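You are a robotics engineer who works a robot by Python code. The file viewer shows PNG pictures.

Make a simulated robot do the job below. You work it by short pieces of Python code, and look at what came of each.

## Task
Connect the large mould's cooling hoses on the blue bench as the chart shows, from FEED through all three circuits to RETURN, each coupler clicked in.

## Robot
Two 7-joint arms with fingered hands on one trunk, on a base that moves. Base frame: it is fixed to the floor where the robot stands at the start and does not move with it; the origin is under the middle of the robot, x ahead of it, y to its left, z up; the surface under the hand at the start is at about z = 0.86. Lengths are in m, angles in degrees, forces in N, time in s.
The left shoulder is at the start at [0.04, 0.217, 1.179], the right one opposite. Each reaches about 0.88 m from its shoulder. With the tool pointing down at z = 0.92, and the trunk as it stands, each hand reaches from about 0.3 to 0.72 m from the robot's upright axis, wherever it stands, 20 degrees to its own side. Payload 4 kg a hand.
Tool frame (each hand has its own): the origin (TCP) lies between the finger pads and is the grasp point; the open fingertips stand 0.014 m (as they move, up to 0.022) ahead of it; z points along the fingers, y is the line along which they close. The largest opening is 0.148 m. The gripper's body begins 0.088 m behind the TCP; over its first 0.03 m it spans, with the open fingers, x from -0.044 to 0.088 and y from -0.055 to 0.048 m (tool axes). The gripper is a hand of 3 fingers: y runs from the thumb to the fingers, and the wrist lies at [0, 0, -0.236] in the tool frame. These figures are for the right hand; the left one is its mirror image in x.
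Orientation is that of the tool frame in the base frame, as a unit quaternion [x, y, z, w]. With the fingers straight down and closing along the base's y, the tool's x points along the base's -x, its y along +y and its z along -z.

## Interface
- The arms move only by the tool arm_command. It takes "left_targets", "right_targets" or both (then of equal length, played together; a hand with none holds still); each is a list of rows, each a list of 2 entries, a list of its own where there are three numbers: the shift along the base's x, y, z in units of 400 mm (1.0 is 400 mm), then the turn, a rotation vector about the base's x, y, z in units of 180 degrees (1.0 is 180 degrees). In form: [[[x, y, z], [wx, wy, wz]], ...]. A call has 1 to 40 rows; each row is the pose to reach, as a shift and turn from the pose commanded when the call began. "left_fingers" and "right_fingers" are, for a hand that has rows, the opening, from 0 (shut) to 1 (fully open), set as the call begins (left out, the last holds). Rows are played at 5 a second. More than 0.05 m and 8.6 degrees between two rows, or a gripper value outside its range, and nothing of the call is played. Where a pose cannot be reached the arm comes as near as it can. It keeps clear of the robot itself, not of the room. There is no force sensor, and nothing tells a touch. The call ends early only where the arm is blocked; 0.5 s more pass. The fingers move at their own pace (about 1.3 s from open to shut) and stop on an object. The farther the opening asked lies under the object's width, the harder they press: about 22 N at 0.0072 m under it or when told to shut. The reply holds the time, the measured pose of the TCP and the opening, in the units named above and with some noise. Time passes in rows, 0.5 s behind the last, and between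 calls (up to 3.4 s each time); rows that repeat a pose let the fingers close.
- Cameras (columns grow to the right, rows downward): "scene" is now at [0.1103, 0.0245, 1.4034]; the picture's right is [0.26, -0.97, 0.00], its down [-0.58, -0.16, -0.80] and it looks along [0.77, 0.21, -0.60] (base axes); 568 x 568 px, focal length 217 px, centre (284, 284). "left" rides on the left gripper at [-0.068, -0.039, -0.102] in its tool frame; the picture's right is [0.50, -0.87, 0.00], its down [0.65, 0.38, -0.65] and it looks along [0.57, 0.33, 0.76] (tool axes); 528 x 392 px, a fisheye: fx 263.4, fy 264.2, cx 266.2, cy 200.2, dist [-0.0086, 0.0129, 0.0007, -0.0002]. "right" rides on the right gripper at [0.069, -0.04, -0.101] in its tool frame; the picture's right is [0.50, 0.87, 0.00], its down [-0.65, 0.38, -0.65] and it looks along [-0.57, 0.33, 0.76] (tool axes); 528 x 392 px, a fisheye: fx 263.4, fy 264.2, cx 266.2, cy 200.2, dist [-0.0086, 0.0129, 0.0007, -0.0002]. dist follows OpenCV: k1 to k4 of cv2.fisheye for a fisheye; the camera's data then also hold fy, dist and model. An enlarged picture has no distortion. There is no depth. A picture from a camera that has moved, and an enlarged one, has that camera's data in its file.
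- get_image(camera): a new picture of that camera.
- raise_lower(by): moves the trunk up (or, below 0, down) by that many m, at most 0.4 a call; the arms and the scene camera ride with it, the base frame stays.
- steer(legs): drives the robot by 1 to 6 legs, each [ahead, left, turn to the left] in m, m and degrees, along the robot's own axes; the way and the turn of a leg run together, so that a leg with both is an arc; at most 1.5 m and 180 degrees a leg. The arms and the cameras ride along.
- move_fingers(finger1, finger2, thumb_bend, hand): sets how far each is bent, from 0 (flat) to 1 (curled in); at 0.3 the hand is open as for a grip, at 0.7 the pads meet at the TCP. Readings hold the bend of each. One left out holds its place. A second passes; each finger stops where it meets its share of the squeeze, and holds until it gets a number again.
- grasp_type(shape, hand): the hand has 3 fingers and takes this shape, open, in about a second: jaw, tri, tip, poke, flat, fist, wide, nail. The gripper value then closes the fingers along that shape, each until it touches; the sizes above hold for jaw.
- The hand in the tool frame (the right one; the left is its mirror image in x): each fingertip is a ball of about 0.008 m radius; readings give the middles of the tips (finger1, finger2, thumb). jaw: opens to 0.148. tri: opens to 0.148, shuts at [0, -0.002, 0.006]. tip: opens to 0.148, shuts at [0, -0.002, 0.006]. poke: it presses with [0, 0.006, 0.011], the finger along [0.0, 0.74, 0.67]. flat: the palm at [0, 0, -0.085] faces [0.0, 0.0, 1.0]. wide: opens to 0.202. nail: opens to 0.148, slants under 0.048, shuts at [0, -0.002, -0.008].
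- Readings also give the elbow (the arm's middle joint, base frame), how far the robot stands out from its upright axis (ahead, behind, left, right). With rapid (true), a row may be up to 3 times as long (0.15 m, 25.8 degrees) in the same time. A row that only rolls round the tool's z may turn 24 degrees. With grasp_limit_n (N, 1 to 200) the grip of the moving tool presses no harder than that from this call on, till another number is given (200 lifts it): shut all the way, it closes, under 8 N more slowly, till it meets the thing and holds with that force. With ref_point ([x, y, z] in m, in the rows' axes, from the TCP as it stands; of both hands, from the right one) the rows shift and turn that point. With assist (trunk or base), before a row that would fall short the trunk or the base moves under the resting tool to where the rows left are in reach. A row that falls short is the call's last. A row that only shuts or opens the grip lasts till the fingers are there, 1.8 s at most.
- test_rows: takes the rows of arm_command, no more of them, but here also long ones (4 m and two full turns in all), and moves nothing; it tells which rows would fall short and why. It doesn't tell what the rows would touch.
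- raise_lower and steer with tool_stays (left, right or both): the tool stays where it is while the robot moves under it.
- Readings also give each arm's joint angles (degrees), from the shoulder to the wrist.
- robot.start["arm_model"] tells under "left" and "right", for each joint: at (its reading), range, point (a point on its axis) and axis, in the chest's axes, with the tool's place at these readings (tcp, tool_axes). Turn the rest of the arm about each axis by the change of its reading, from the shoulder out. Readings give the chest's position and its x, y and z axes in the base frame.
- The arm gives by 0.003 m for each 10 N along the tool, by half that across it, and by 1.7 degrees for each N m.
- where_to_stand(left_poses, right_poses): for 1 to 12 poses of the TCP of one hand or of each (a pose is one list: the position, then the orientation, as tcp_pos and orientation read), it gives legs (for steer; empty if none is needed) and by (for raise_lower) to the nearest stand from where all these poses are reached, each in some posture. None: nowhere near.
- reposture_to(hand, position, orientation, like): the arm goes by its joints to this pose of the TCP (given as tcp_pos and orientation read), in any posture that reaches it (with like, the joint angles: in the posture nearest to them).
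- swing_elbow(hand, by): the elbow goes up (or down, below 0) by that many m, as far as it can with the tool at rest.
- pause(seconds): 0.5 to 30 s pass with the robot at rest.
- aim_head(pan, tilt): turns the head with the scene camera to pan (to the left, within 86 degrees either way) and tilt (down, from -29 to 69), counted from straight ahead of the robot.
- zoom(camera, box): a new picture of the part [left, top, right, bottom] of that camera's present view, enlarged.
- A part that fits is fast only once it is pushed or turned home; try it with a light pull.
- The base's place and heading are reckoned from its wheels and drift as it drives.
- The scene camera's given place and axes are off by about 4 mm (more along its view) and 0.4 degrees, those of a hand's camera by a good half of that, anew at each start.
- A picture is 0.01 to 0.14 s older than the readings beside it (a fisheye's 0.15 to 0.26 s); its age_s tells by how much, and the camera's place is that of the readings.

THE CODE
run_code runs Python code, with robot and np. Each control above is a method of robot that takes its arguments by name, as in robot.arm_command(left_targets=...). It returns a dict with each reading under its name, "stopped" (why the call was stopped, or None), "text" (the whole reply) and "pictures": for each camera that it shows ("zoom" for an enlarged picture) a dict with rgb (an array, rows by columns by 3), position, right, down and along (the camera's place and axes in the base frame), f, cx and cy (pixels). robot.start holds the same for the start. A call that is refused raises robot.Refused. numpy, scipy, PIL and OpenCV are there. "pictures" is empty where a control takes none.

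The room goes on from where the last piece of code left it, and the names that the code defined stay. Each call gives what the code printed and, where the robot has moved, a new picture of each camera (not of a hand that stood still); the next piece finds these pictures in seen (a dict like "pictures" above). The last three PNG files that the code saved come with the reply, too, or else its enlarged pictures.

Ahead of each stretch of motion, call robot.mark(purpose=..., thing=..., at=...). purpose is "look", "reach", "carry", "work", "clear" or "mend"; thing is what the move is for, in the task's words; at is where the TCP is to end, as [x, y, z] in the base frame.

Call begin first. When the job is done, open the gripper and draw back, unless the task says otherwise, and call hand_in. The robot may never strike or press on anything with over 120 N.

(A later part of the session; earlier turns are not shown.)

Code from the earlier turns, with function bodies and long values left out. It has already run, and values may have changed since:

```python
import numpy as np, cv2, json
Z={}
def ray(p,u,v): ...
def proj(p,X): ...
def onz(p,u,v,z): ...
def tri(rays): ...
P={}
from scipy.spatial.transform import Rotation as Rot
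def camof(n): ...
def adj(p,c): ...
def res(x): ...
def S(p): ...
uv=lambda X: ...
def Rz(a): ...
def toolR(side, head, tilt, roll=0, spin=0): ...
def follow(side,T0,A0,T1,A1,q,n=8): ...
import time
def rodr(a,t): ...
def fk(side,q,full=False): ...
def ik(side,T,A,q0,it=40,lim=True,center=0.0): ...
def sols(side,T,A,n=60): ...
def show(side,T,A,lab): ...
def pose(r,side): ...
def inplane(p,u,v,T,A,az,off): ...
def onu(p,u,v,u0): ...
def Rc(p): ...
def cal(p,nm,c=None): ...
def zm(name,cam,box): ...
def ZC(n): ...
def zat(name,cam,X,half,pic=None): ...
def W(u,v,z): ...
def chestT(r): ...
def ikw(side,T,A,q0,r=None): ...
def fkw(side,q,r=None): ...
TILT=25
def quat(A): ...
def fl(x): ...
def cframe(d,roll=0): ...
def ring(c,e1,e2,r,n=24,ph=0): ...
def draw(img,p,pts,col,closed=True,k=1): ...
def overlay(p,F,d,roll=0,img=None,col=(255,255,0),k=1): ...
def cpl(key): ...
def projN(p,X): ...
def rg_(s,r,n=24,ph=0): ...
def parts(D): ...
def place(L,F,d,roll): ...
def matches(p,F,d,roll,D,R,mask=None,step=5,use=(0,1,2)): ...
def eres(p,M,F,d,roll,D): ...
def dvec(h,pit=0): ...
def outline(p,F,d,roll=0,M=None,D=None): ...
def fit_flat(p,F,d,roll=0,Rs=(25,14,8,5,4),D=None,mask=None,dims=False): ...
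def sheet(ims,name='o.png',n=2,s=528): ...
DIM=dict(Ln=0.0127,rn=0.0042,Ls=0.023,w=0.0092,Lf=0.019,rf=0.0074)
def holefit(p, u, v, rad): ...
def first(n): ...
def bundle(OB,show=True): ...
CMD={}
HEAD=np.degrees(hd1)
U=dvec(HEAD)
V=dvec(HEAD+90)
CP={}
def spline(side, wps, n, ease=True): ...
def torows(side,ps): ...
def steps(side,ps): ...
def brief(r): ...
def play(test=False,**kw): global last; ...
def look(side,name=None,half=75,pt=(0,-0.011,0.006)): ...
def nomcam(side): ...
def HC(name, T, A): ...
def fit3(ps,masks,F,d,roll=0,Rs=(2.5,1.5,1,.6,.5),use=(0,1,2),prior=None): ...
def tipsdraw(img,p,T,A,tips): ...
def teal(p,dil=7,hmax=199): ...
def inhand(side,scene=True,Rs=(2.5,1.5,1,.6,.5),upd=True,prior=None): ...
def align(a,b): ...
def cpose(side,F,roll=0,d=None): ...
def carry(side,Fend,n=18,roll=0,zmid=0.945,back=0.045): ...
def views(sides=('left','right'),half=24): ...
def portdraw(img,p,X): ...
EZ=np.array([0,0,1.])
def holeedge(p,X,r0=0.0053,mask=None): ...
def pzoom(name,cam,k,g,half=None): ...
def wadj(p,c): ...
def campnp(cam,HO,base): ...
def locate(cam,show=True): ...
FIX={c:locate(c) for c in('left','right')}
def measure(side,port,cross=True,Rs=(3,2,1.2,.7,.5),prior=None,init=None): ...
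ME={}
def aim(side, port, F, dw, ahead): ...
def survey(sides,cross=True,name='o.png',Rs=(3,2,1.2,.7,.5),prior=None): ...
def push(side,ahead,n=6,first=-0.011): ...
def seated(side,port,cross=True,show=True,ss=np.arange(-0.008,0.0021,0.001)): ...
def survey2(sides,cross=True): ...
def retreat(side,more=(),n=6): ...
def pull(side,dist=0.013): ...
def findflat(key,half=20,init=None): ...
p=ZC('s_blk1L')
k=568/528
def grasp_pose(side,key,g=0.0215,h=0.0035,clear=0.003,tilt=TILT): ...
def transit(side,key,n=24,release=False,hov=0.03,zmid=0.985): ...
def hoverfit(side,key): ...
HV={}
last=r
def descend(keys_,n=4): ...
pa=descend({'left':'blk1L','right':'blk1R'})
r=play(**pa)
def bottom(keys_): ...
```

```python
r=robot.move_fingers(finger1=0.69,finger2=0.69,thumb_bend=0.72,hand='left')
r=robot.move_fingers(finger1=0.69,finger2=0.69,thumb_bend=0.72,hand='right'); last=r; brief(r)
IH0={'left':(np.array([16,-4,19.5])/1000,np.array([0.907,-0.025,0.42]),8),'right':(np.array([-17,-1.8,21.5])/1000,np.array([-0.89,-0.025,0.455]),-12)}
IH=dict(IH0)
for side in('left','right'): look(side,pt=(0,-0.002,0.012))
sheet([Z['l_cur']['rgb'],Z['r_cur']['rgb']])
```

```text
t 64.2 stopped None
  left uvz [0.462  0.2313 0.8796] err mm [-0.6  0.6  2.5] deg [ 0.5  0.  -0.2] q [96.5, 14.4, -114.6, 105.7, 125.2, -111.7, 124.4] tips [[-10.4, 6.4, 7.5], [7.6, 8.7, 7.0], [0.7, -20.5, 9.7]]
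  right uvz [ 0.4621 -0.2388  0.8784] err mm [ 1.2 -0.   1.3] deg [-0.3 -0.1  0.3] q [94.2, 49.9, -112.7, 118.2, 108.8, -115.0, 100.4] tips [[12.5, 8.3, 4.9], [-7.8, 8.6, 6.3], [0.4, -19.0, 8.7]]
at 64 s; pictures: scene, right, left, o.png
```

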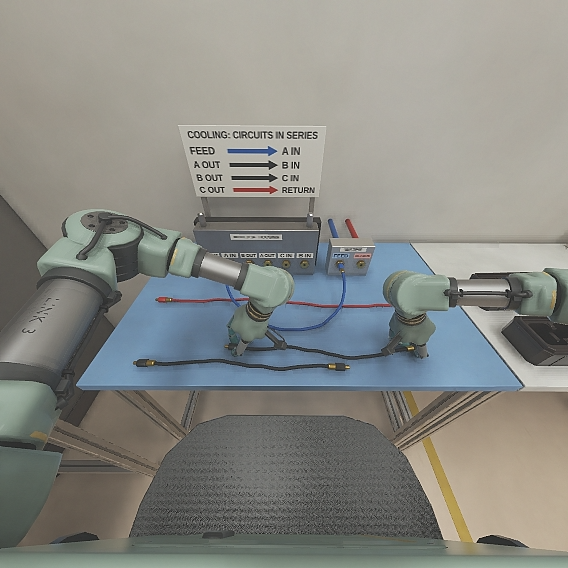

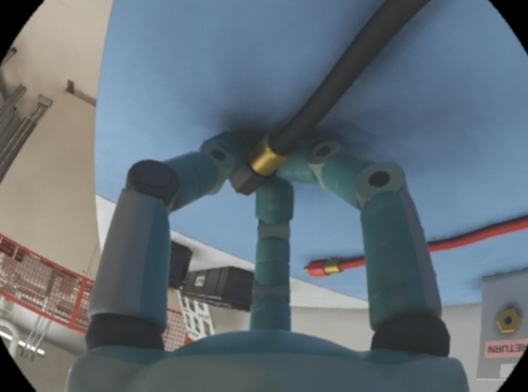

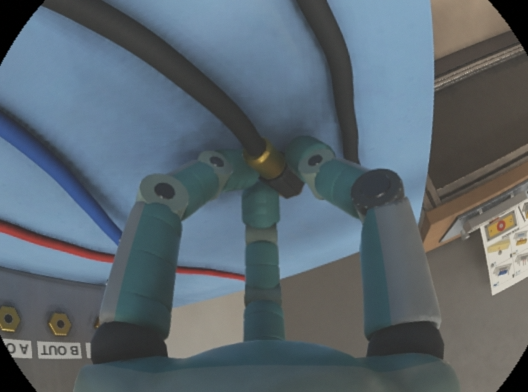

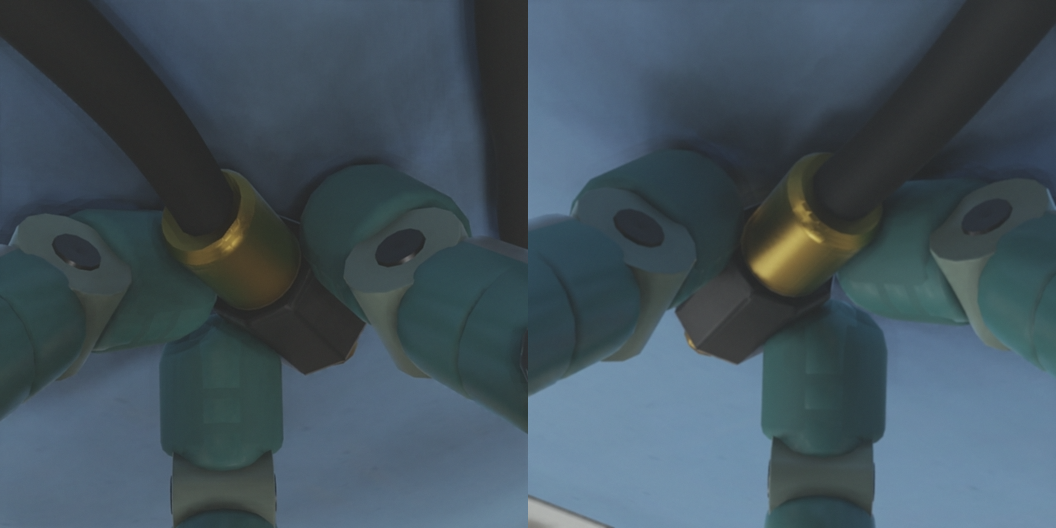

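```python
def camat(side,T,A):
    p=dict(seen[side] if side in seen else robot.start['pictures'][side]); o,R=nomcam(side); p['position']=T+A@o; p['right'],p['down'],p['along']=(A@R).T; return cal(p,side)
def vis(FL,FR,dl=None,dr=None):
    pl=camat('left',*cpose('left',FL,d=dl)); pr=camat('right',*cpose('right',FR,d=dr))
    print(uv(FL).round(3),uv(FR).round(3),'L in right cam',proj(pr,FL+U*.012).round(),proj(pr,FL-U*.03).round(),'R in left cam',proj(pl,FR+U*.012).round(),proj(pl,FR-U*.03).round())
FL=P['AOUT']-U*0.024
for w in[(0.68,-0.14,0.965),(0.70,-0.14,0.955),(0.70,-0.16,0.955),(0.70,-0.12,0.955),(0.68,-0.10,0.965),(0.72,-0.13,0.96)]: vis(FL,W(*w))
```

```text
[0.734 0.168 0.919] [ 0.68  -0.14   0.965] L in right cam [424. 258.] [449. 254.] R in left cam [ 40. 318.] [  7. 314.]
[0.734 0.168 0.919] [ 0.7   -0.14   0.955] L in right cam [436. 263.] [462. 258.] R in left cam [ 55. 312.] [ 23. 308.]
[0.734 0.168 0.919] [ 0.7   -0.16   0.955] L in right cam [441. 266.] [467. 262.] R in left cam [ 51. 313.] [ 20. 309.]
[0.734 0.168 0.919] [ 0.7   -0.12   0.955] L in right cam [430. 260.] [456. 255.] R in left cam [ 60. 311.] [ 26. 306.]
[0.734 0.168 0.919] [ 0.68  -0.1    0.965] L in right cam [411. 251.] [437. 246.] R in left cam [ 49. 316.] [ 12. 311.]
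[0.734 0.168 0.919] [ 0.72 -0.13  0.96] L in right cam [445. 256.] [472. 250.] R in left cam [ 72. 317.] [ 40. 313.]
at 64 s; pictures: none, as the robot has not moved
```

```python
def carry2(side,Fend,n=26,roll=0,zmid=0.995,back=0.04,lift=0.04,inward=0.008,dz=0.012):
    T0,A0=CMD[side]; T1,A1=cpose(side,Fend,roll); rv=Rot.from_matrix(A1@A0.T).as_rotvec(); Aat=lambda s:Rot.from_rotvec(rv*s).as_matrix()@A0
    sg=1 if side=='right' else -1
    Tl=T0+EZ*lift+V*sg*inward+U*0.004; Tb=T1-U*back+EZ*dz; Tm=Tl+(Tb-Tl)*0.52; Tm[2]=zmid
    return spline(side,[(Tl,Aat(.02),.15),(Tm,Aat(.48),.5),(Tb,Aat(.96),.84),(T1,A1,1.)],n)
pa={'left':carry2('left',P['AOUT']-U*0.022),'right':carry2('right',W(0.712,-0.135,0.96))}
t=play(test=True,**pa)
print([round(float(np.linalg.norm(a[0]-b[0])),3) for a,b in zip(pa['left'],pa['right'])])
if 'every row is in reach' in t['text'] and max(steps(s,pa[s])[1] for s in pa)<8.5:
    robot.mark(purpose='carry',thing='first black hose to A OUT',at=fl(pa['left'][-1][0]))
    r=play(**pa); PORT={'left':'AOUT','right':'BIN'}
    survey(['left','right'])
```

```text
{'left': (np.float64(0.020968497074362987), np.float64(7.06003176620966)), 'right': (np.float64(0.020275955185511736), np.float64(6.605981342558909))}
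every row is in reach
left fingertips at the last pose, as now bent (base frame): [[0.671, 0.27, 0.919], [0.688, 0.271, 0.927], [0.679, 0.298, 0.921]]
right fingertips at the last pose, as now bent (base frame): [[0.69, -0.015, 0.962], [0.708, -0.011, 0.97], [0.707, -0.039, 0.963]]
[0.468, 0.465, 0.462, 0.458, 0.453, 0.447, 0.439, 0.43, 0.419, 0.408, 0.396, 0.384, 0.373, 0.362, 0.35, 0.338, 0.327, 0.317, 0.31, 0.305, 0.302, 0.3, 0.3, 0.3, 0.301, 0.302]
t 70.1 stopped None
  left uvz [0.7145 0.1656 0.929 ] err mm [ 1.5  1.3 -1. ] deg [0.  0.2 0.1] q [77.2, 12.0, -70.4, 68.6, 84.3, -102.2, -7.7] tips [[-15.2, 5.6, 7.8], [7.5, 6.6, 5.7], [0.3, -21.3, 10.9]]
  right uvz [ 0.6883 -0.1349  0.9708] err mm [ 1.2 -1.  -0.6] deg [ 0.3  0.2 -0. ] q [82.2, 38.8, -75.2, 87.4, 93.2, -96.2, -15.0] tips [[14.1, 4.8, 5.7], [-7.2, 8.4, 5.5], [-0.3, -20.3, 10.2]]
left cam fix mm [1.2 0.4 0.5] deg [ 0.16 -0.05 -0.12] maxres 0.5 4 ['BOUT', 'AOUT', 'CIN', 'RETURN']
right cam fix mm [-0.6  0.4  0.3] deg [ 0.06 -0.    0.09] maxres 0.1 1 ['AOUT', 'RETURN']
left tip-port mm [-6.1  4.2 -1.1] F-port [-18.8   3.2  -1. ] yaw,pitch [ 4.5 -0.3] roll 5 e 0.03 sd [0.07 0.07 0.04 0.18 0.15 1.39] tool [16.4 -5.5 20.1] [ 0.902 -0.101  0.42 ]
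right tip-port mm [ -32.6 -174.1   41.7] F-port [ -45.2 -173.2   41.1] yaw,pitch [-4.   2.7] roll -21 e 0.13 sd [0.12 0.13 0.05 0.25 0.18 1.53] tool [-17.2  -3.6  21.1] [-0.909 -0.094  0.407]
at 70 s; pictures: scene, right, left, o.png
```

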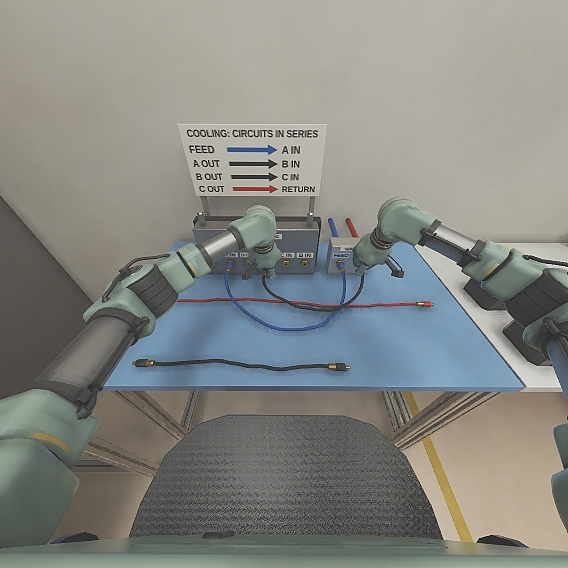

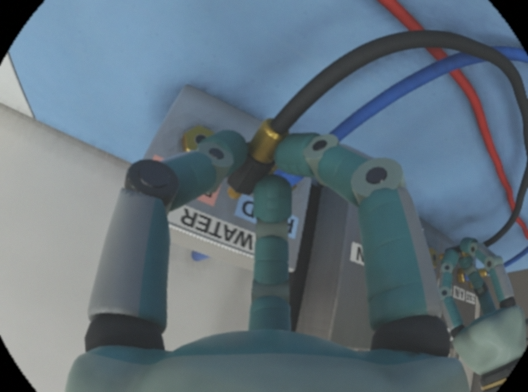

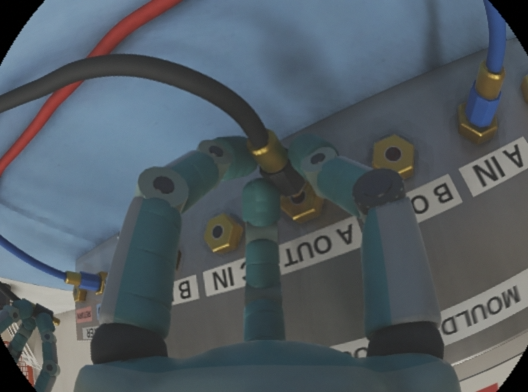

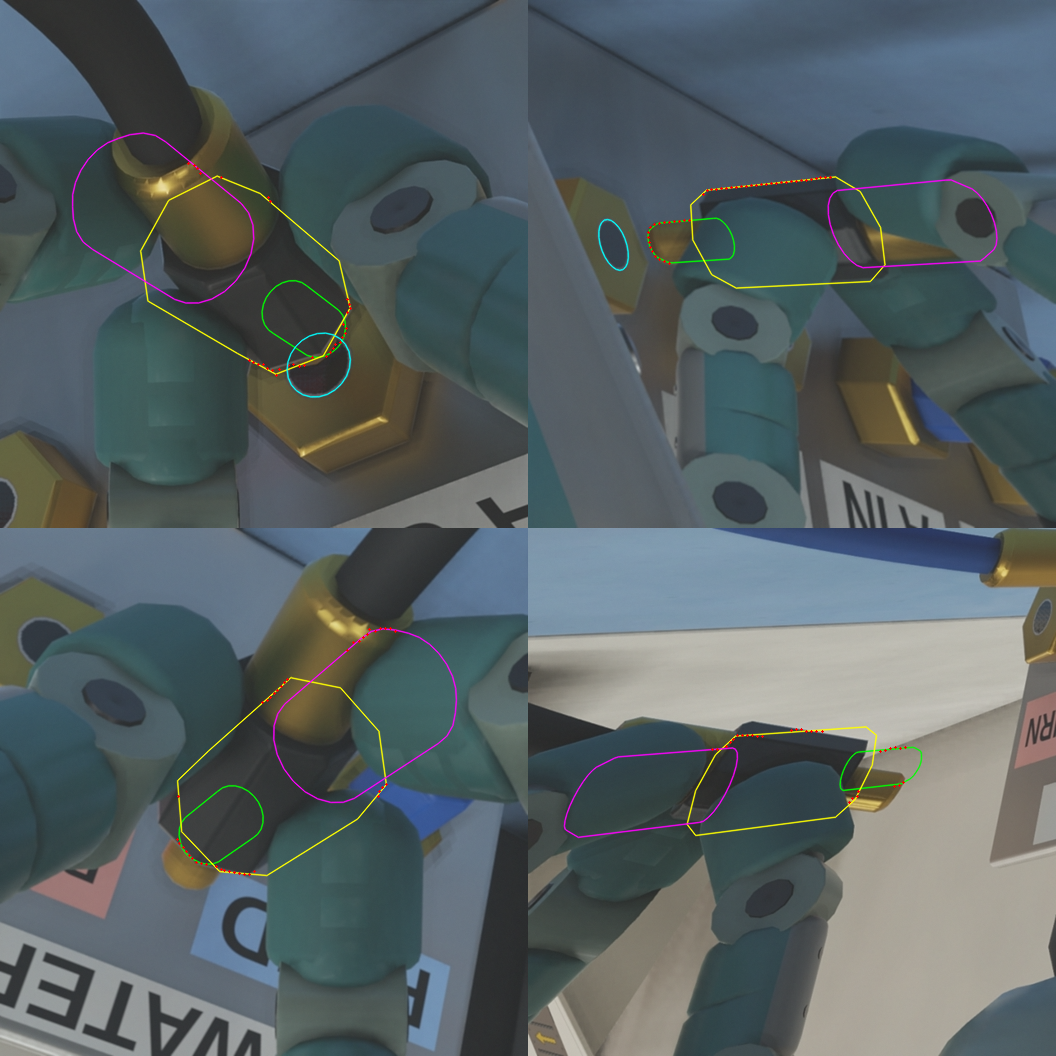

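```python
def wide(side,cross=True,pits=(-8,0,8,16,24),yaws=(-20,-10,0,10),ref=None,show=True):
    oth='right' if side=='left' else 'left'; T,A=pose(last,side); f,d,ro=ref or IH0[side]
    ps=[wadj(HC(side[0]+'_cur',T,A),FIX[side])]+([wadj(HC('x_'+side,*pose(last,oth)),FIX[oth])] if cross else [])
    mk=[teal(p) for p in ps]; Te=T+FIX[side][:3]; piv=Te+A@(f-d*0.016); dw=A@d; h0=np.degrees(np.arctan2(dw[1],dw[0])); p0=np.degrees(np.arcsin(dw[2])); sg=1 if side=='right' else -1; out=[]
    for pi_ in pits:
        for ya in yaws:
            d1=dvec(h0-sg*ya,p0+pi_)
            try: (F,d2,r2),Ms,e,sd=fit3(ps,mk,piv+d1*.016,d1,ro,(3,2,1,.6))
            except Exception as ex: continue
            sc=sum((np.abs(eres(p,M,F,d2,r2,DIM))<1).sum() for p,M in zip(ps,Ms) if len(M)); out.append((sc,F,d2,r2,Ms))
    out.sort(key=lambda o:-o[0]); sc,F,d2,r2,Ms=out[0]
    IH[side]=(A.T@(F-Te),A.T@d2,r2); ME[side]=(F,d2); port=PORT[side]
    print(side,[int(o[0]) for o in out[:6]],'tip-port',(uv(F+d2*.0127-P[port])*1000).round(1),'yaw,pitch',np.degrees(np.arcsin(uv(d2)[1:])).round(1),'roll',round(r2),'tool',(IH[side][0]*1000).round(1),IH[side][1].round(3))
    return [portdraw(outline(p,F,d2,r2,M),p,P[port]) for p,M in zip(ps,Ms)]
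t0=time.time()
sheet(wide('left')+wide('right')); print(time.time()-t0)
```

```text
left [87, 86, 69, 67, 66, 62] tip-port [-6.7  1.7 -0.1] yaw,pitch [-6.1  3.8] roll 2 tool [15.9 -5.3 19.8] [0.931 0.083 0.355]
right [92, 90, 85, 84, 84, 84] tip-port [ -34.9 -176.4   47.3] yaw,pitch [-10.7  16.6] roll -18 tool [-17.   -4.3  18. ] [-0.964 -0.207  0.168]
68.72564721107483
at 70 s; pictures: o.png
```

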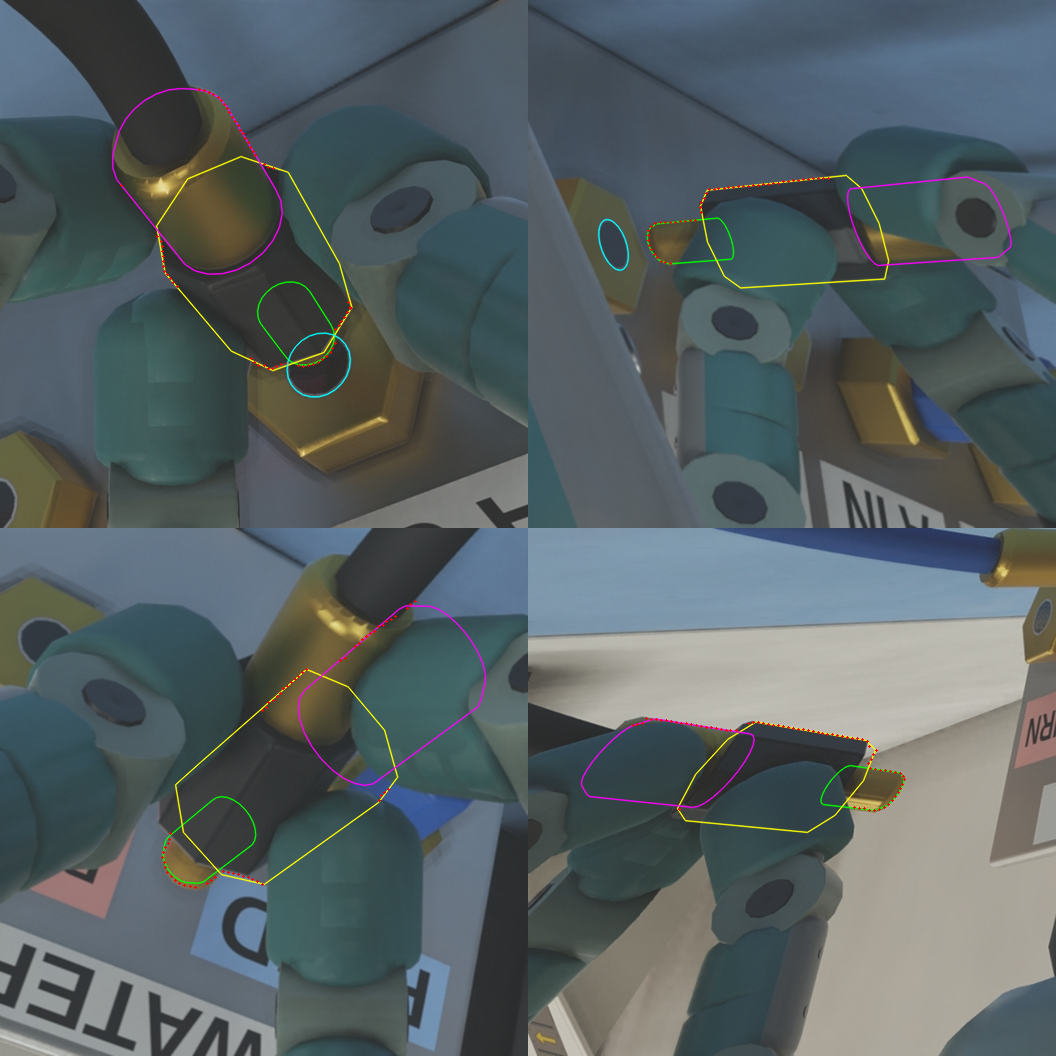

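```python
PARTS=parts(DIM); _pall=np.vstack(PARTS[:3]); _off=np.cumsum([0]+[len(x) for x in PARTS[:3]])
_parts0=parts
def parts(D): return PARTS if D is DIM or D==DIM else _parts0(D)
def cframe(d,roll=0):
    d=d/np.sqrt(d@d); h=np.hypot(d[0],d[1]); e1=np.array([-d[1]/h,d[0]/h,0]); e2=np.array([-d[2]*e1[1],d[2]*e1[0],h])
    c,s=np.cos(np.radians(roll)),np.sin(np.radians(roll)); return d,c*e1+s*e2,-s*e1+c*e2
def eres(p,M,F,d,roll,D):
    k=M[:,0].astype(int); a=_pall[_off[k]+M[:,1].astype(int)]; b=_pall[_off[k]+M[:,2].astype(int)]; fr=np.array(cframe(d,roll))
    xa=projN(p,F+a@fr); xb=projN(p,F+b@fr); return ((xa+M[:,3:4]*(xb-xa)-M[:,6:8])*M[:,4:6]).sum(1)
def brass(p):
    hsv=cv2.cvtColor(cv2.GaussianBlur(p['rgb'],(0,0),1.2),cv2.COLOR_RGB2HSV_FULL).astype(float); h=hsv[...,0]*360/256
    return (h>25)&(h<105)&(hsv[...,1]>70)
def ferrule_score(p,bm,tm,F,d):
    x=projN(p,place(PARTS[2],F,d,0)); m=np.zeros(bm.shape,np.uint8); cv2.fillConvexPoly(m,cv2.convexHull(x.astype(np.int32)),1)
    x=projN(p,place(PARTS[3],F,d,0)); hm=np.zeros(bm.shape,np.uint8); cv2.fillConvexPoly(hm,cv2.convexHull(x.astype(np.int32)),1)
    m=m>0; near=cv2.dilate(m.astype(np.uint8),np.ones((31,31),np.uint8))>0
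    return ((bm&m).sum()-(m&~bm&(hm==0)).sum()-(bm&near&~m).sum())/max(m.sum(),1)
def wide(side,cross=True,ref=None,top=4,use=(0,1,2),prior=None,hid=None):
    oth='right' if side=='left' else 'left'; T,A=pose(last,side); f,d,ro=ref or IH[side]
    ps=[wadj(HC(side[0]+'_cur',T,A),FIX[side])]+([wadj(HC('x_'+side,*pose(last,oth)),FIX[oth])] if cross else [])
    mk=[teal(p) for p in ps]; Te=T+FIX[side][:3]; piv=Te+A@(f-d*0.014); dw=A@d; h0=np.degrees(np.arctan2(dw[1],dw[0])); p0=np.degrees(np.arcsin(dw[2]))
    bm=brass(ps[0]); cand=[]
    for pi_ in range(-15,28,3):
        for ya in range(-18,19,3):
            d1=dvec(h0+ya,p0+pi_); cand.append((ferrule_score(ps[0],bm,mk[0],piv+d1*.014,d1),d1))
    cand.sort(key=lambda c:-c[0]); out=[]
    for sc0,d1 in cand[:top]:
        (F,d2,r2),Ms,e,sd=fit3(ps,mk,piv+d1*.014,d1,ro,(3,2,1.2,.7,.5),use=use,prior=prior)
        sc=sum((np.abs(eres(p,M,F,d2,r2,DIM))<1).sum() for p,M in zip(ps,Ms) if len(M)); fs=ferrule_score(ps[0],bm,mk[0],F,d2); out.append((sc+150*fs,F,d2,r2,Ms,fs,sd))
    out.sort(key=lambda o:-o[0]); sc,F,d2,r2,Ms,fs,sd=out[0]
    IH[side]=(A.T@(F-Te),A.T@d2,r2); ME[side]=(F,d2); port=PORT[side]
    print(side,[int(o[0]) for o in out],round(fs,2),'tip-port',(uv(F+d2*.0127-P[port])*1000).round(1),'yaw,pitch',np.degrees(np.arcsin(uv(d2)[1:])).round(1),'roll',round(r2),'tool',(IH[side][0]*1000).round(1),IH[side][1].round(3),'sd',sd[:5].round(2))
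    return [portdraw(outline(p,F,d2,r2,M),p,P[port]) for p,M in zip(ps,Ms)]
t0=time.time()
sheet(wide('left')+wide('right',ref=IH0['right'])); print(time.time()-t0)
```

```text
left [148, 141, 137, 137] 0.34 tip-port [-6.6  2.  -0.1] yaw,pitch [-5.7  3.8] roll 4 tool [16.  -5.5 19.9] [0.932 0.077 0.355] sd [0.05 0.07 0.04 0.13 0.14]
right [107, 103, 102, 99] 0.13 tip-port [ -36.  -169.5   48.4] yaw,pitch [10.3 20.7] roll -5 tool [-16.3  -2.1  17.5] [-0.982  0.159  0.102] sd [0.06 0.08 0.04 0.17 0.06]
10.3446946144104
at 70 s; pictures: o.png
```

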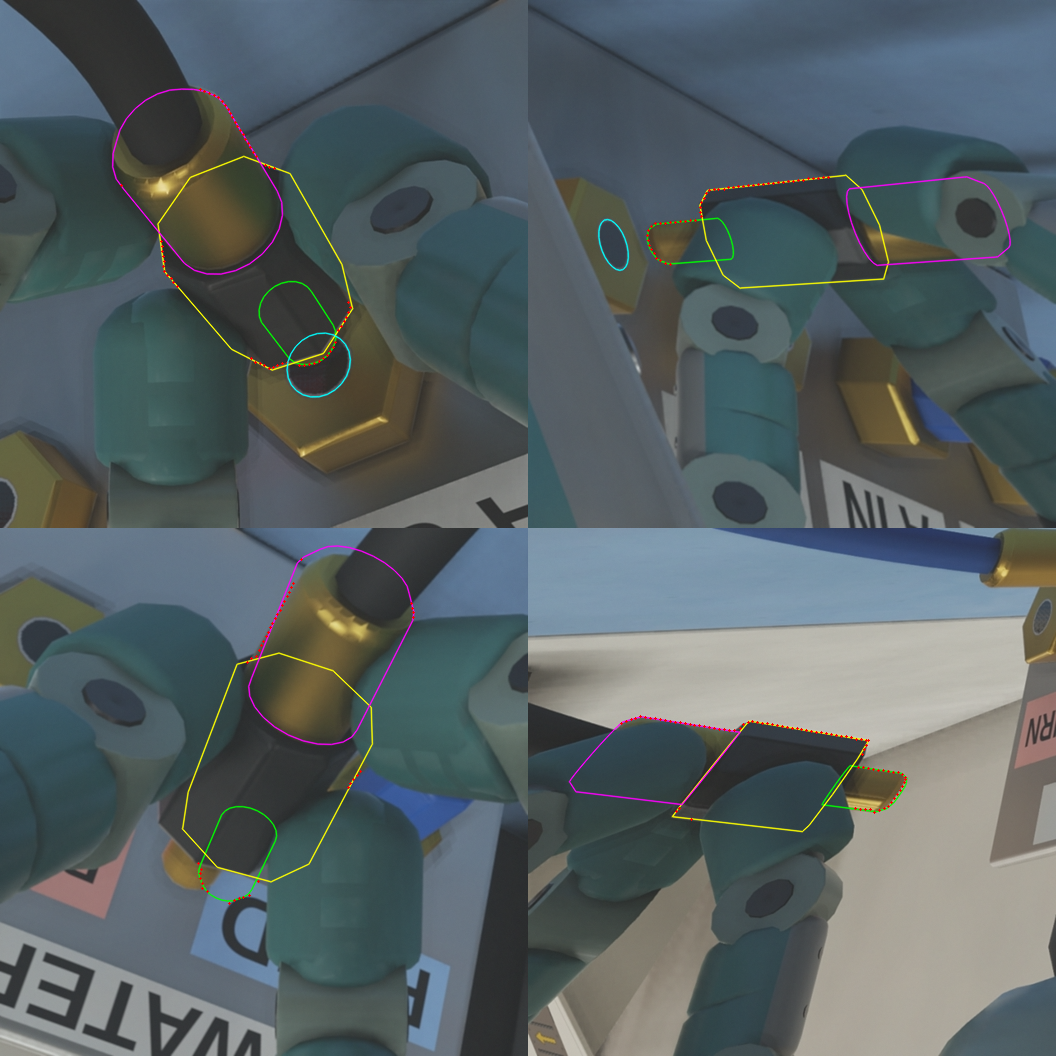

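```python
def seeded(side,tip_own,tip_x,rear_own,ro=None):
    oth='right' if side=='left' else 'left'; T,A=pose(last,side)
    ps=[wadj(HC(side[0]+'_cur',T,A),FIX[side]),wadj(HC('x_'+side,*pose(last,oth)),FIX[oth])]
    Xt,e=tri([ray(ps[0],*tip_own),ray(ps[1],*tip_x)]); o,dr=ray(ps[0],*rear_own); b=(Xt-o)@dr; t=b-np.sqrt(0.052**2-(np.sum((Xt-o)**2)-b*b)); Xr=o+dr*t
    d=(Xt-Xr)/np.linalg.norm(Xt-Xr); mk=[teal(p) for p in ps]; out=[]
    for r0 in(-15,0,15):
        (F,d2,r2),Ms,e,sd=fit3(ps,mk,Xt-d*.010,d,r0,(1.5,1,.7,.5)); out.append((sum((np.abs(eres(p,M,F,d2,r2,DIM))<1).sum() for p,M in zip(ps,Ms) if len(M)),F,d2,r2,Ms))
    sc,F,d2,r2,Ms=max(out,key=lambda o:o[0]); Te=T+FIX[side][:3]
    IH[side]=(A.T@(F-Te),A.T@d2,r2); ME[side]=(F,d2); port=PORT[side]
    print(side,[int(o[0]) for o in out],'tip-port',(uv(F+d2*.0127-P[port])*1000).round(1),'yaw,pitch',np.degrees(np.arcsin(uv(d2)[1:])).round(1),'roll',round(r2),'tool',(IH[side][0]*1000).round(1),IH[side][1].round(3))
    return [portdraw(outline(p,F,d2,r2,M),p,P[port]) for p,M in zip(ps,Ms)]
a=seeded('right',(192,332),(358,264),(362,62))
T,A=pose(last,'right'); zat('s_right','scene',T+A@IH['right'][0],30); zm('s_all','scene',[205,235,385,345])
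sheet(a+[Z['s_right']['rgb'],Z['s_all']['rgb']])
```

```text
right [130, 129, 115] tip-port [ -34.5 -175.2   47.9] yaw,pitch [ 2.9 19.8] roll -13 tool [-17.3  -6.1  18.3] [-0.992  0.029  0.124]
at 70 s; pictures: o.png
```

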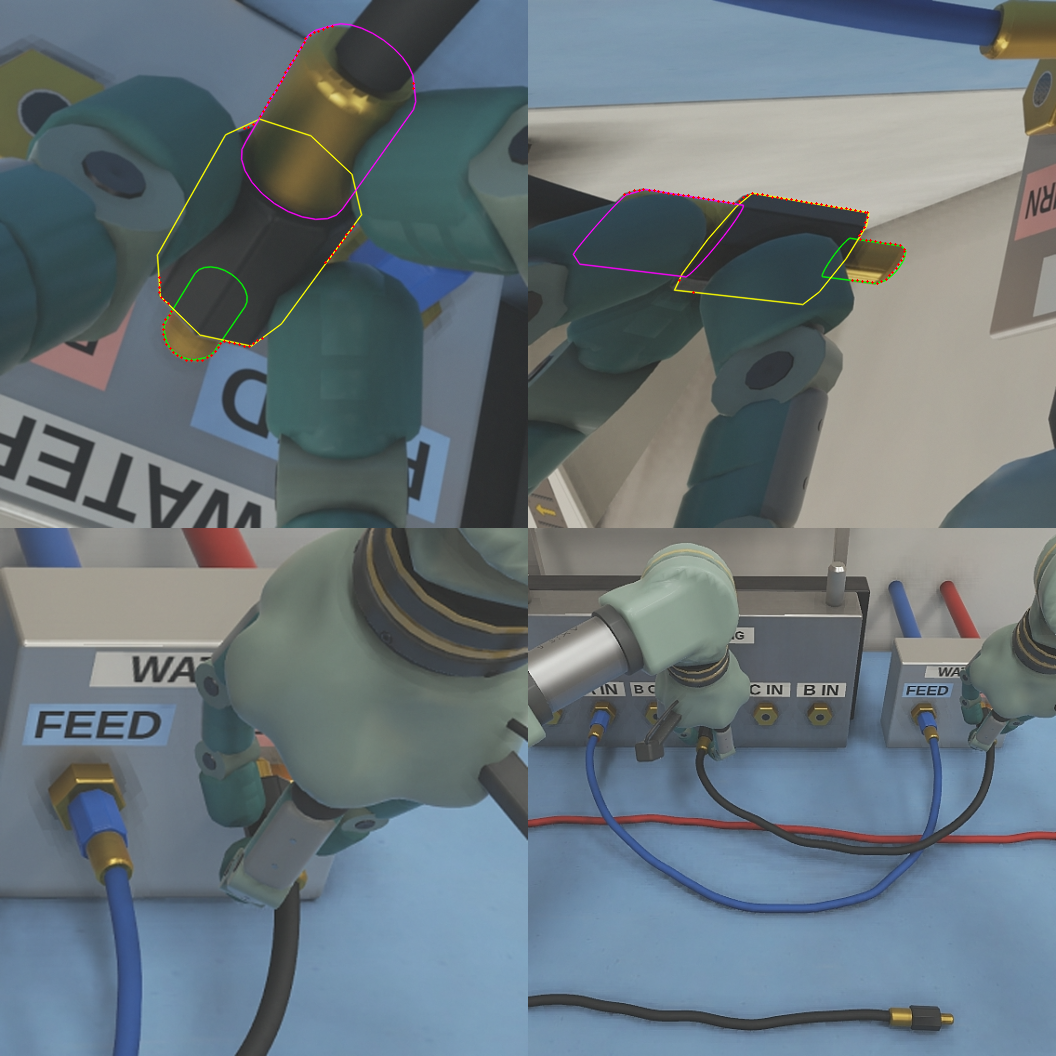

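```python
robot.mark(purpose='mend',thing='grip on the first black hose',at=fl(CMD['left'][0]))
r=robot.move_fingers(thumb_bend=0.76,hand='left')
r=robot.move_fingers(thumb_bend=0.76,hand='right'); last=r; brief(r); print(r['left_bend'],r['right_bend'])
def shots(sides,cross=True):
    for c in(['left','right'] if cross else sides): FIX[c]=locate(c)
    for side in sides:
        oth='right' if side=='left' else 'left'; T,A=pose(last,side); f,d=IH[side][:2]
        look(side,pt=f-d*0.011,half=66)
        if cross:
            X=T+A@(f-d*.006); g=robot.get_image(camera=oth)['pictures'][oth]; dist=np.linalg.norm(X-g['position']); zat('x_'+side,oth,X,int(np.clip(10/dist,20,60)),g)
shots(['left','right']); sheet(wide('left')+wide('right'))
```

```text
t 72.0 stopped None
  left uvz [0.7145 0.1661 0.9291] err mm [ 1.4  1.7 -0.9] deg [0.1 0.2 0.2] q [77.2, 12.0, -70.4, 68.6, 84.3, -102.2, -7.7] tips [[-9.9, 8.2, 6.7], [12.3, -5.2, 3.7], [0.1, 1.3, 0.1]]
  right uvz [ 0.6883 -0.1352  0.9711] err mm [ 1.3 -1.4 -0.3] deg [ 0.3  0.2 -0. ] q [82.2, 38.8, -75.2, 87.3, 93.2, -96.2, -15.0] tips [[8.4, 10.2, 7.0], [-11.0, 2.4, 6.4], [1.0, 2.9, -2.2]]
[0.67, 0.71, 0.75] [0.68, 0.68, 0.74]
left cam fix mm [1.1 0.6 0.9] deg [ 0.09 -0.06 -0.14] maxres 0.3 3 ['BOUT', 'CIN', 'RETURN']
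right cam fix mm [-0.2  1.6 -0. ] deg [0.11 0.01 0.06] maxres 0.1 2 ['AOUT', 'RETURN']
left [-78, -79, -93, -95] -0.58 tip-port [-10.9 -12.5   0. ] yaw,pitch [-26.   -9.6] roll 44 tool [14.8  5.4 16.5] [0.742 0.419 0.523] sd [ 1.11  1.36  7.95 31.21  0.56]
right [-94, -100, -107, -110] -0.74 tip-port [ -32.9 -166.2   41.8] yaw,pitch [5.1 3.9] roll 5 tool [-16.6   1.4  20.9] [-0.919  0.065  0.39 ] sd [0.2  0.33 0.08 1.15 0.23]
at 72 s; pictures: scene, right, left, o.png
```

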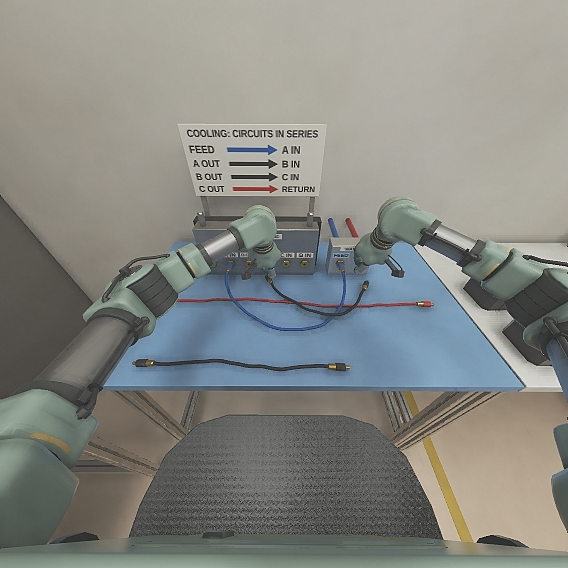

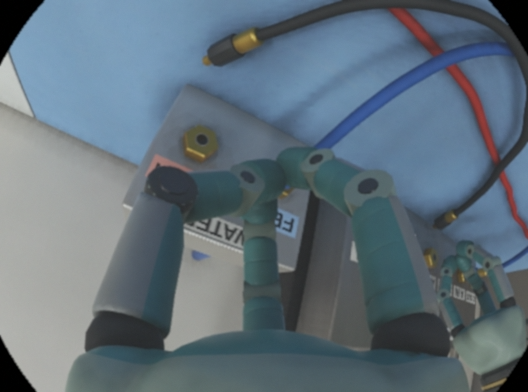

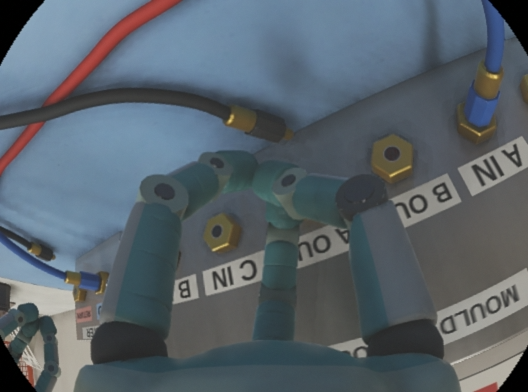

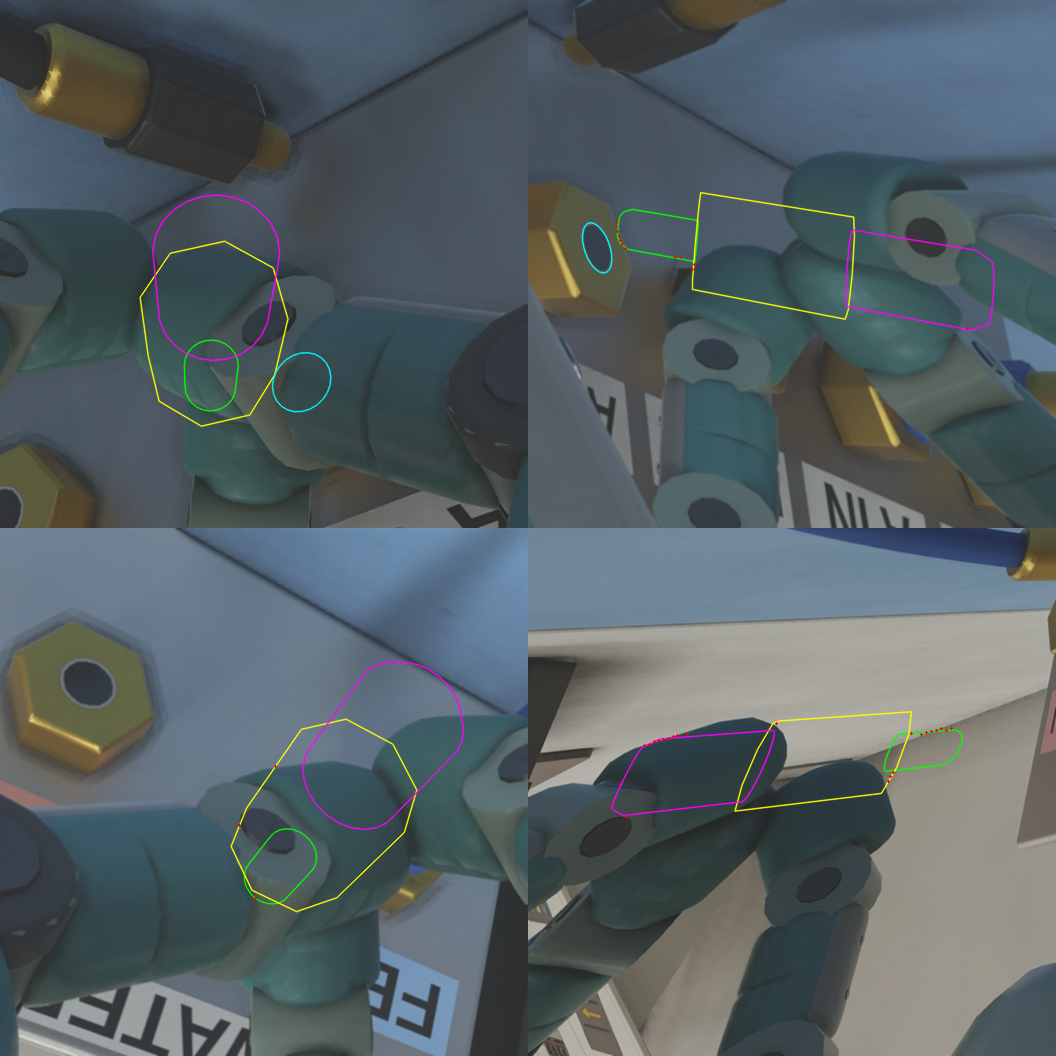

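```python
IH=dict(IH0)
gl=robot.get_image(camera='left')['pictures']['left']; gr=robot.get_image(camera='right')['pictures']['right']
def rawcam(g,side):
    Z['_t']=dict(g,cam=side); return wadj(HC('_t',*pose(last,side)),FIX[side])
pl=rawcam(gl,'left'); pr=rawcam(gr,'right')
def init_from(p,tip,rear):
    a=onz(p,*tip,0.8682); b=onz(p,*rear,0.8682); d=(a-b)/np.linalg.norm(a-b); print('len',np.linalg.norm(a-b)); return a-d*0.011,d
CP['blk1L']=init_from(pl,(290,137),(229,116)); CP['blk1R']=init_from(pr,(206,62),(257,38))
ims=[]
for side,key in(('left','blk1L'),('right','blk1R')):
    print(uv(CP[key][0]),uv(CP[key][1])); F,d=CP[key]; zat(side[0]+'_cur',side,F-d*.015,55)
    p=wadj(HC(side[0]+'_cur',*pose(last,side)),FIX[side]); ppm=p['f']/((F-p['position'])@p['along'])/1000; best=[]
    for r0 in(-15,0,15):
      for sh in(-.002,0,.002):
        (F2,d2,ro,D),M,e=fit_flat(p,F+d*sh,d,r0,Rs=[ppm*a for a in(2.5,1.5,.8,.6)],mask=teal(p)); best.append(((np.abs(eres(p,M,F2,d2,ro,DIM))<1).sum(),F2,d2,ro))
    n,F2,d2,ro=max(best,key=lambda b:b[0]); CP[key]=(F2,d2); print(key,uv(F2),round(np.degrees(np.arctan2(d2@V,d2@U)),1),ro,n); ims.append(outline(p,F2,d2,ro))
zm('s_all','scene',[205,235,385,345]); zat('s_blk1R','scene',CP['blk1R'][0],22)
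sheet(ims+[Z['s_all']['rgb'],outline(ZC('s_blk1R'),*CP['blk1R'])])
```

```text
len 0.0529329121578416
len 0.04944674101523797
[0.7536 0.17   0.8682] [0.9085 0.4178 0.    ]
blk1L [0.7512 0.1707 0.8682] 25.8 3.523724714782133 119
[ 0.7207 -0.1874  0.8682] [ 0.8624 -0.5062  0.    ]
blk1R [ 0.72   -0.1878  0.8682] -29.5 8.250827151236305 92
at 72 s; pictures: o.png
```

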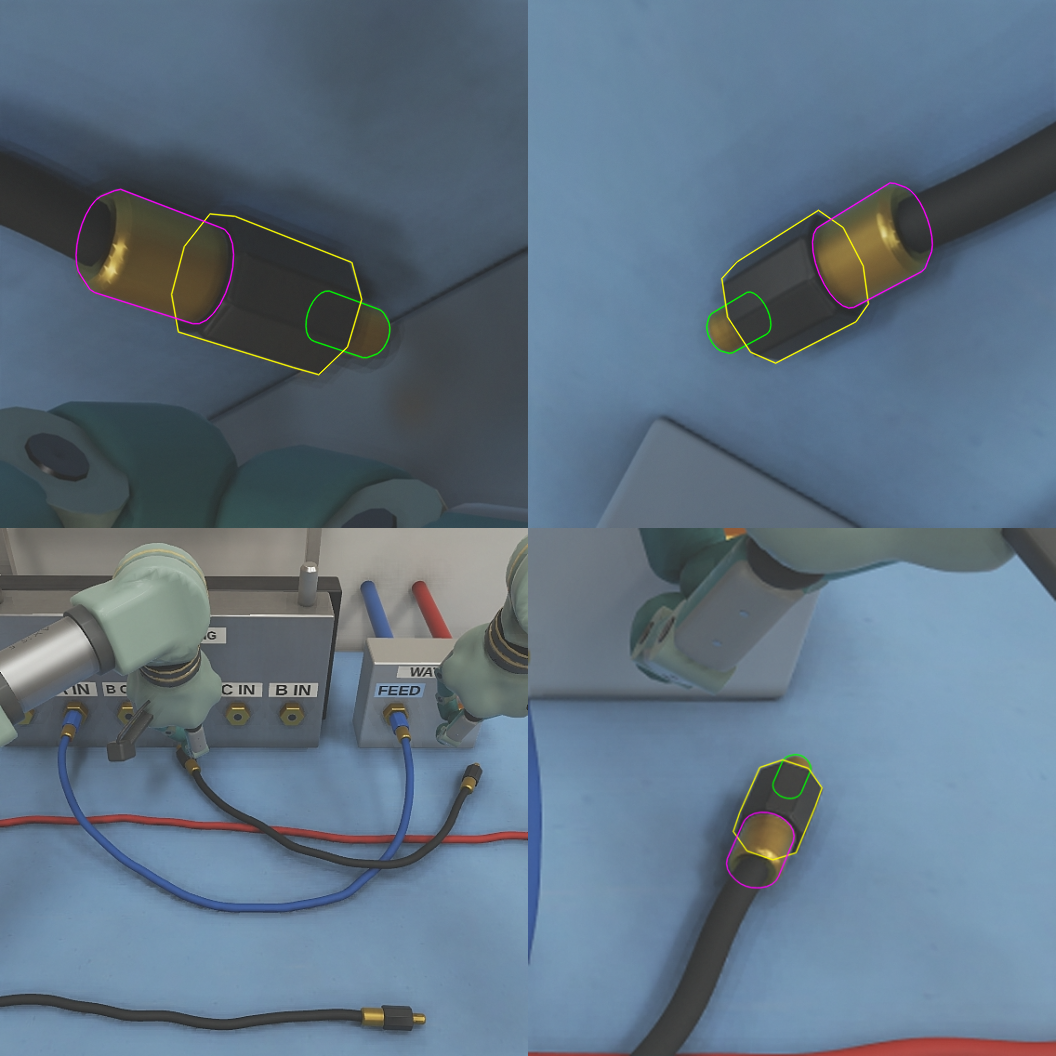

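```python
hp=[onz(pl,u,v,z) for u,v,z in[(229,116,.8682),(210,109,.868),(190,103,.8675),(160,98,.867),(130,96,.867)]]
for a in hp: print(uv(a))
TILT=19; ROLL=4
def gpose(side,G,hd,clear=0.003,half=0.0092,press=0.001):
    A=toolR(side,hd,TILT,ROLL); sg=-1 if side=='left' else 1
    T=G-A@np.array([0,0.0052-0.008-half-clear,0.006]); rear=T+A@np.array([0.0082*sg,0.0052,0.006]); T=T+EZ*(0.8685-press-rear[2])
    return T,A
def grasp_pose(side,key,g=0.0245,clear=0.003):
    F,d=CP[key]; return gpose(side,F-d*g+EZ*0.002,np.degrees(np.arctan2(d[1],d[0])),clear)
def handpts(side,T,A,rth=0.04):
    sg=-1 if side=='left' else 1; out={}
    for nm,az in(('rear',30),('front',150)):
        e=np.array([sg*np.cos(np.radians(az)),np.sin(np.radians(az)),0])
        for j,(r_,z_) in dict(tip=(.0096,.006),dist=(.027,-.006),mid=(.044,-.037),base=(.0375,-.0885)).items(): out[nm+j]=T+A@(e*r_+[0,0,z_])
    for j,(r_,z_) in dict(tip=(rth,.006),dist=(rth+.011,-.012),mid=(rth+.022,-.045)).items(): out['th'+j]=T+A@np.array([0,-r_,z_])
    out['cam']=T+A@nomcam(side)[0]; return out
F,d=CP['blk1L']; Gh=hp[0]+(hp[2]-hp[0])/np.linalg.norm(hp[2]-hp[0])*0.014; dh=hp[0]-hp[2]; hdh=np.degrees(np.arctan2(dh[1],dh[0])); print('hose grip',uv(Gh),hdh-HEAD)
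TLh=gpose('left',Gh,hdh,clear=0.006,half=0.0045); TR=grasp_pose('right','blk1R')
for side,(T,A) in(('left',TLh),('right',TR)):
    print(side,uv(T)); print({k:uv(v).round(3).tolist() for k,v in handpts(side,T,A).items()})
```

```text
[0.7155 0.1525 0.8682]
[0.7025 0.1472 0.868 ]
[0.6905 0.1412 0.8675]
[0.675 0.131 0.867]
[0.6607 0.1201 0.867 ]
hose grip [0.7028 0.1468 0.8678] 24.177373330837302
left [0.7063 0.1342 0.8755]
{'reartip': [0.703, 0.127, 0.867], 'reardist': [0.69, 0.112, 0.874], 'rearmid': [0.671, 0.096, 0.9], 'rearbase': [0.658, 0.097, 0.95], 'fronttip': [0.717, 0.134, 0.873], 'frontdist': [0.73, 0.131, 0.89], 'frontmid': [0.736, 0.127, 0.924], 'frontbase': [0.713, 0.124, 0.971], 'thtip': [0.692, 0.171, 0.867], 'thdist': [0.682, 0.18, 0.883], 'thmid': [0.666, 0.187, 0.914], 'cam': [0.598, 0.135, 0.946]}
right [ 0.7042 -0.1621  0.8755]
{'reartip': [0.702, -0.155, 0.867], 'reardist': [0.69, -0.138, 0.874], 'rearmid': [0.672, -0.121, 0.9], 'rearbase': [0.659, -0.121, 0.95], 'fronttip': [0.715, -0.163, 0.873], 'frontdist': [0.728, -0.161, 0.89], 'frontmid': [0.734, -0.158, 0.924], 'frontbase': [0.712, -0.152, 0.971], 'thtip': [0.686, -0.197, 0.867], 'thdist': [0.675, -0.205, 0.883], 'thmid': [0.66, -0.211, 0.914], 'cam': [0.596, -0.153, 0.946]}
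at 72 s; pictures: none, as the robot has not moved
```

```python
robot.mark(purpose='mend',thing='first black hose, fallen couplers',at=fl(TLh[0]))
r=robot.move_fingers(finger1=0.685,finger2=0.685,thumb_bend=0.53,hand='left')
r=robot.move_fingers(finger1=0.685,finger2=0.685,thumb_bend=0.53,hand='right'); last=r; brief(r)
pa={'left':spline('left',[(TLh[0]+EZ*0.025-U*0.003,TLh[1],.65),(TLh[0],TLh[1],1.)],10),'right':spline('right',[(TR[0]+EZ*0.05-U*0.004,TR[1],.6),(TR[0]+EZ*0.015,TR[1],.85),(TR[0],TR[1],1.)],10)}
print({s:steps(s,pa[s]) for s in pa})
r=play(**pa)
look('left',pt=(0,-0.012,0.008)); bottom({'right':'blk1R'}); sheet([Z['l_cur']['rgb'],outline(HC('r_cur',*pose(last,'right')),*HV['blk1R'])])
```

```text
t 74.7 stopped None
  left uvz [0.7145 0.166  0.9291] err mm [ 1.4  1.6 -0.9] deg [0.1 0.2 0.2] q [77.2, 12.0, -70.4, 68.6, 84.3, -102.2, -7.7] tips [[-10.1, 5.7, 5.7], [9.6, 6.4, 6.0], [0.2, -39.0, 6.1]]
  right uvz [ 0.6883 -0.1352  0.971 ] err mm [ 1.3 -1.4 -0.4] deg [ 0.3  0.2 -0. ] q [82.2, 38.8, -75.2, 87.3, 93.2, -96.2, -15.0] tips [[9.7, 6.8, 5.8], [-9.6, 5.8, 5.7], [0.1, -39.5, 6.1]]
{'left': (np.float64(0.00809100342685354), np.float64(5.679218085058532)), 'right': (np.float64(0.01651947882050019), np.float64(7.25960931368956))}
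t 77.3 stopped None
  left uvz [0.7069 0.1345 0.8774] err mm [0.6 0.3 1.9] deg [0.3 0.  0. ] q [75.2, 2.3, -72.2, 54.2, 82.8, -103.1, 15.7] tips [[-10.1, 5.7, 5.7], [9.6, 6.4, 6.0], [0.2, -39.0, 6.1]]
  right uvz [ 0.7016 -0.1634  0.8788] err mm [-2.5 -1.3  3.3] deg [-0.3  0.   0.2] q [77.2, 31.9, -79.1, 69.8, 90.3, -94.3, 6.6] tips [[9.7, 6.8, 5.8], [-9.6, 5.8, 5.7], [0.1, -39.5, 6.1]]
right blk1R hand cam - scene [-1.8 -1.8  0. ] head -29.6 87 tcp err [-2.5 -1.3  3.3]
   in tool [-22.7 -15.4  18. ] g 25.3 axis y at tips -15.3 tcp z 0.8788
at 77 s; pictures: scene, right, left, o.png
```

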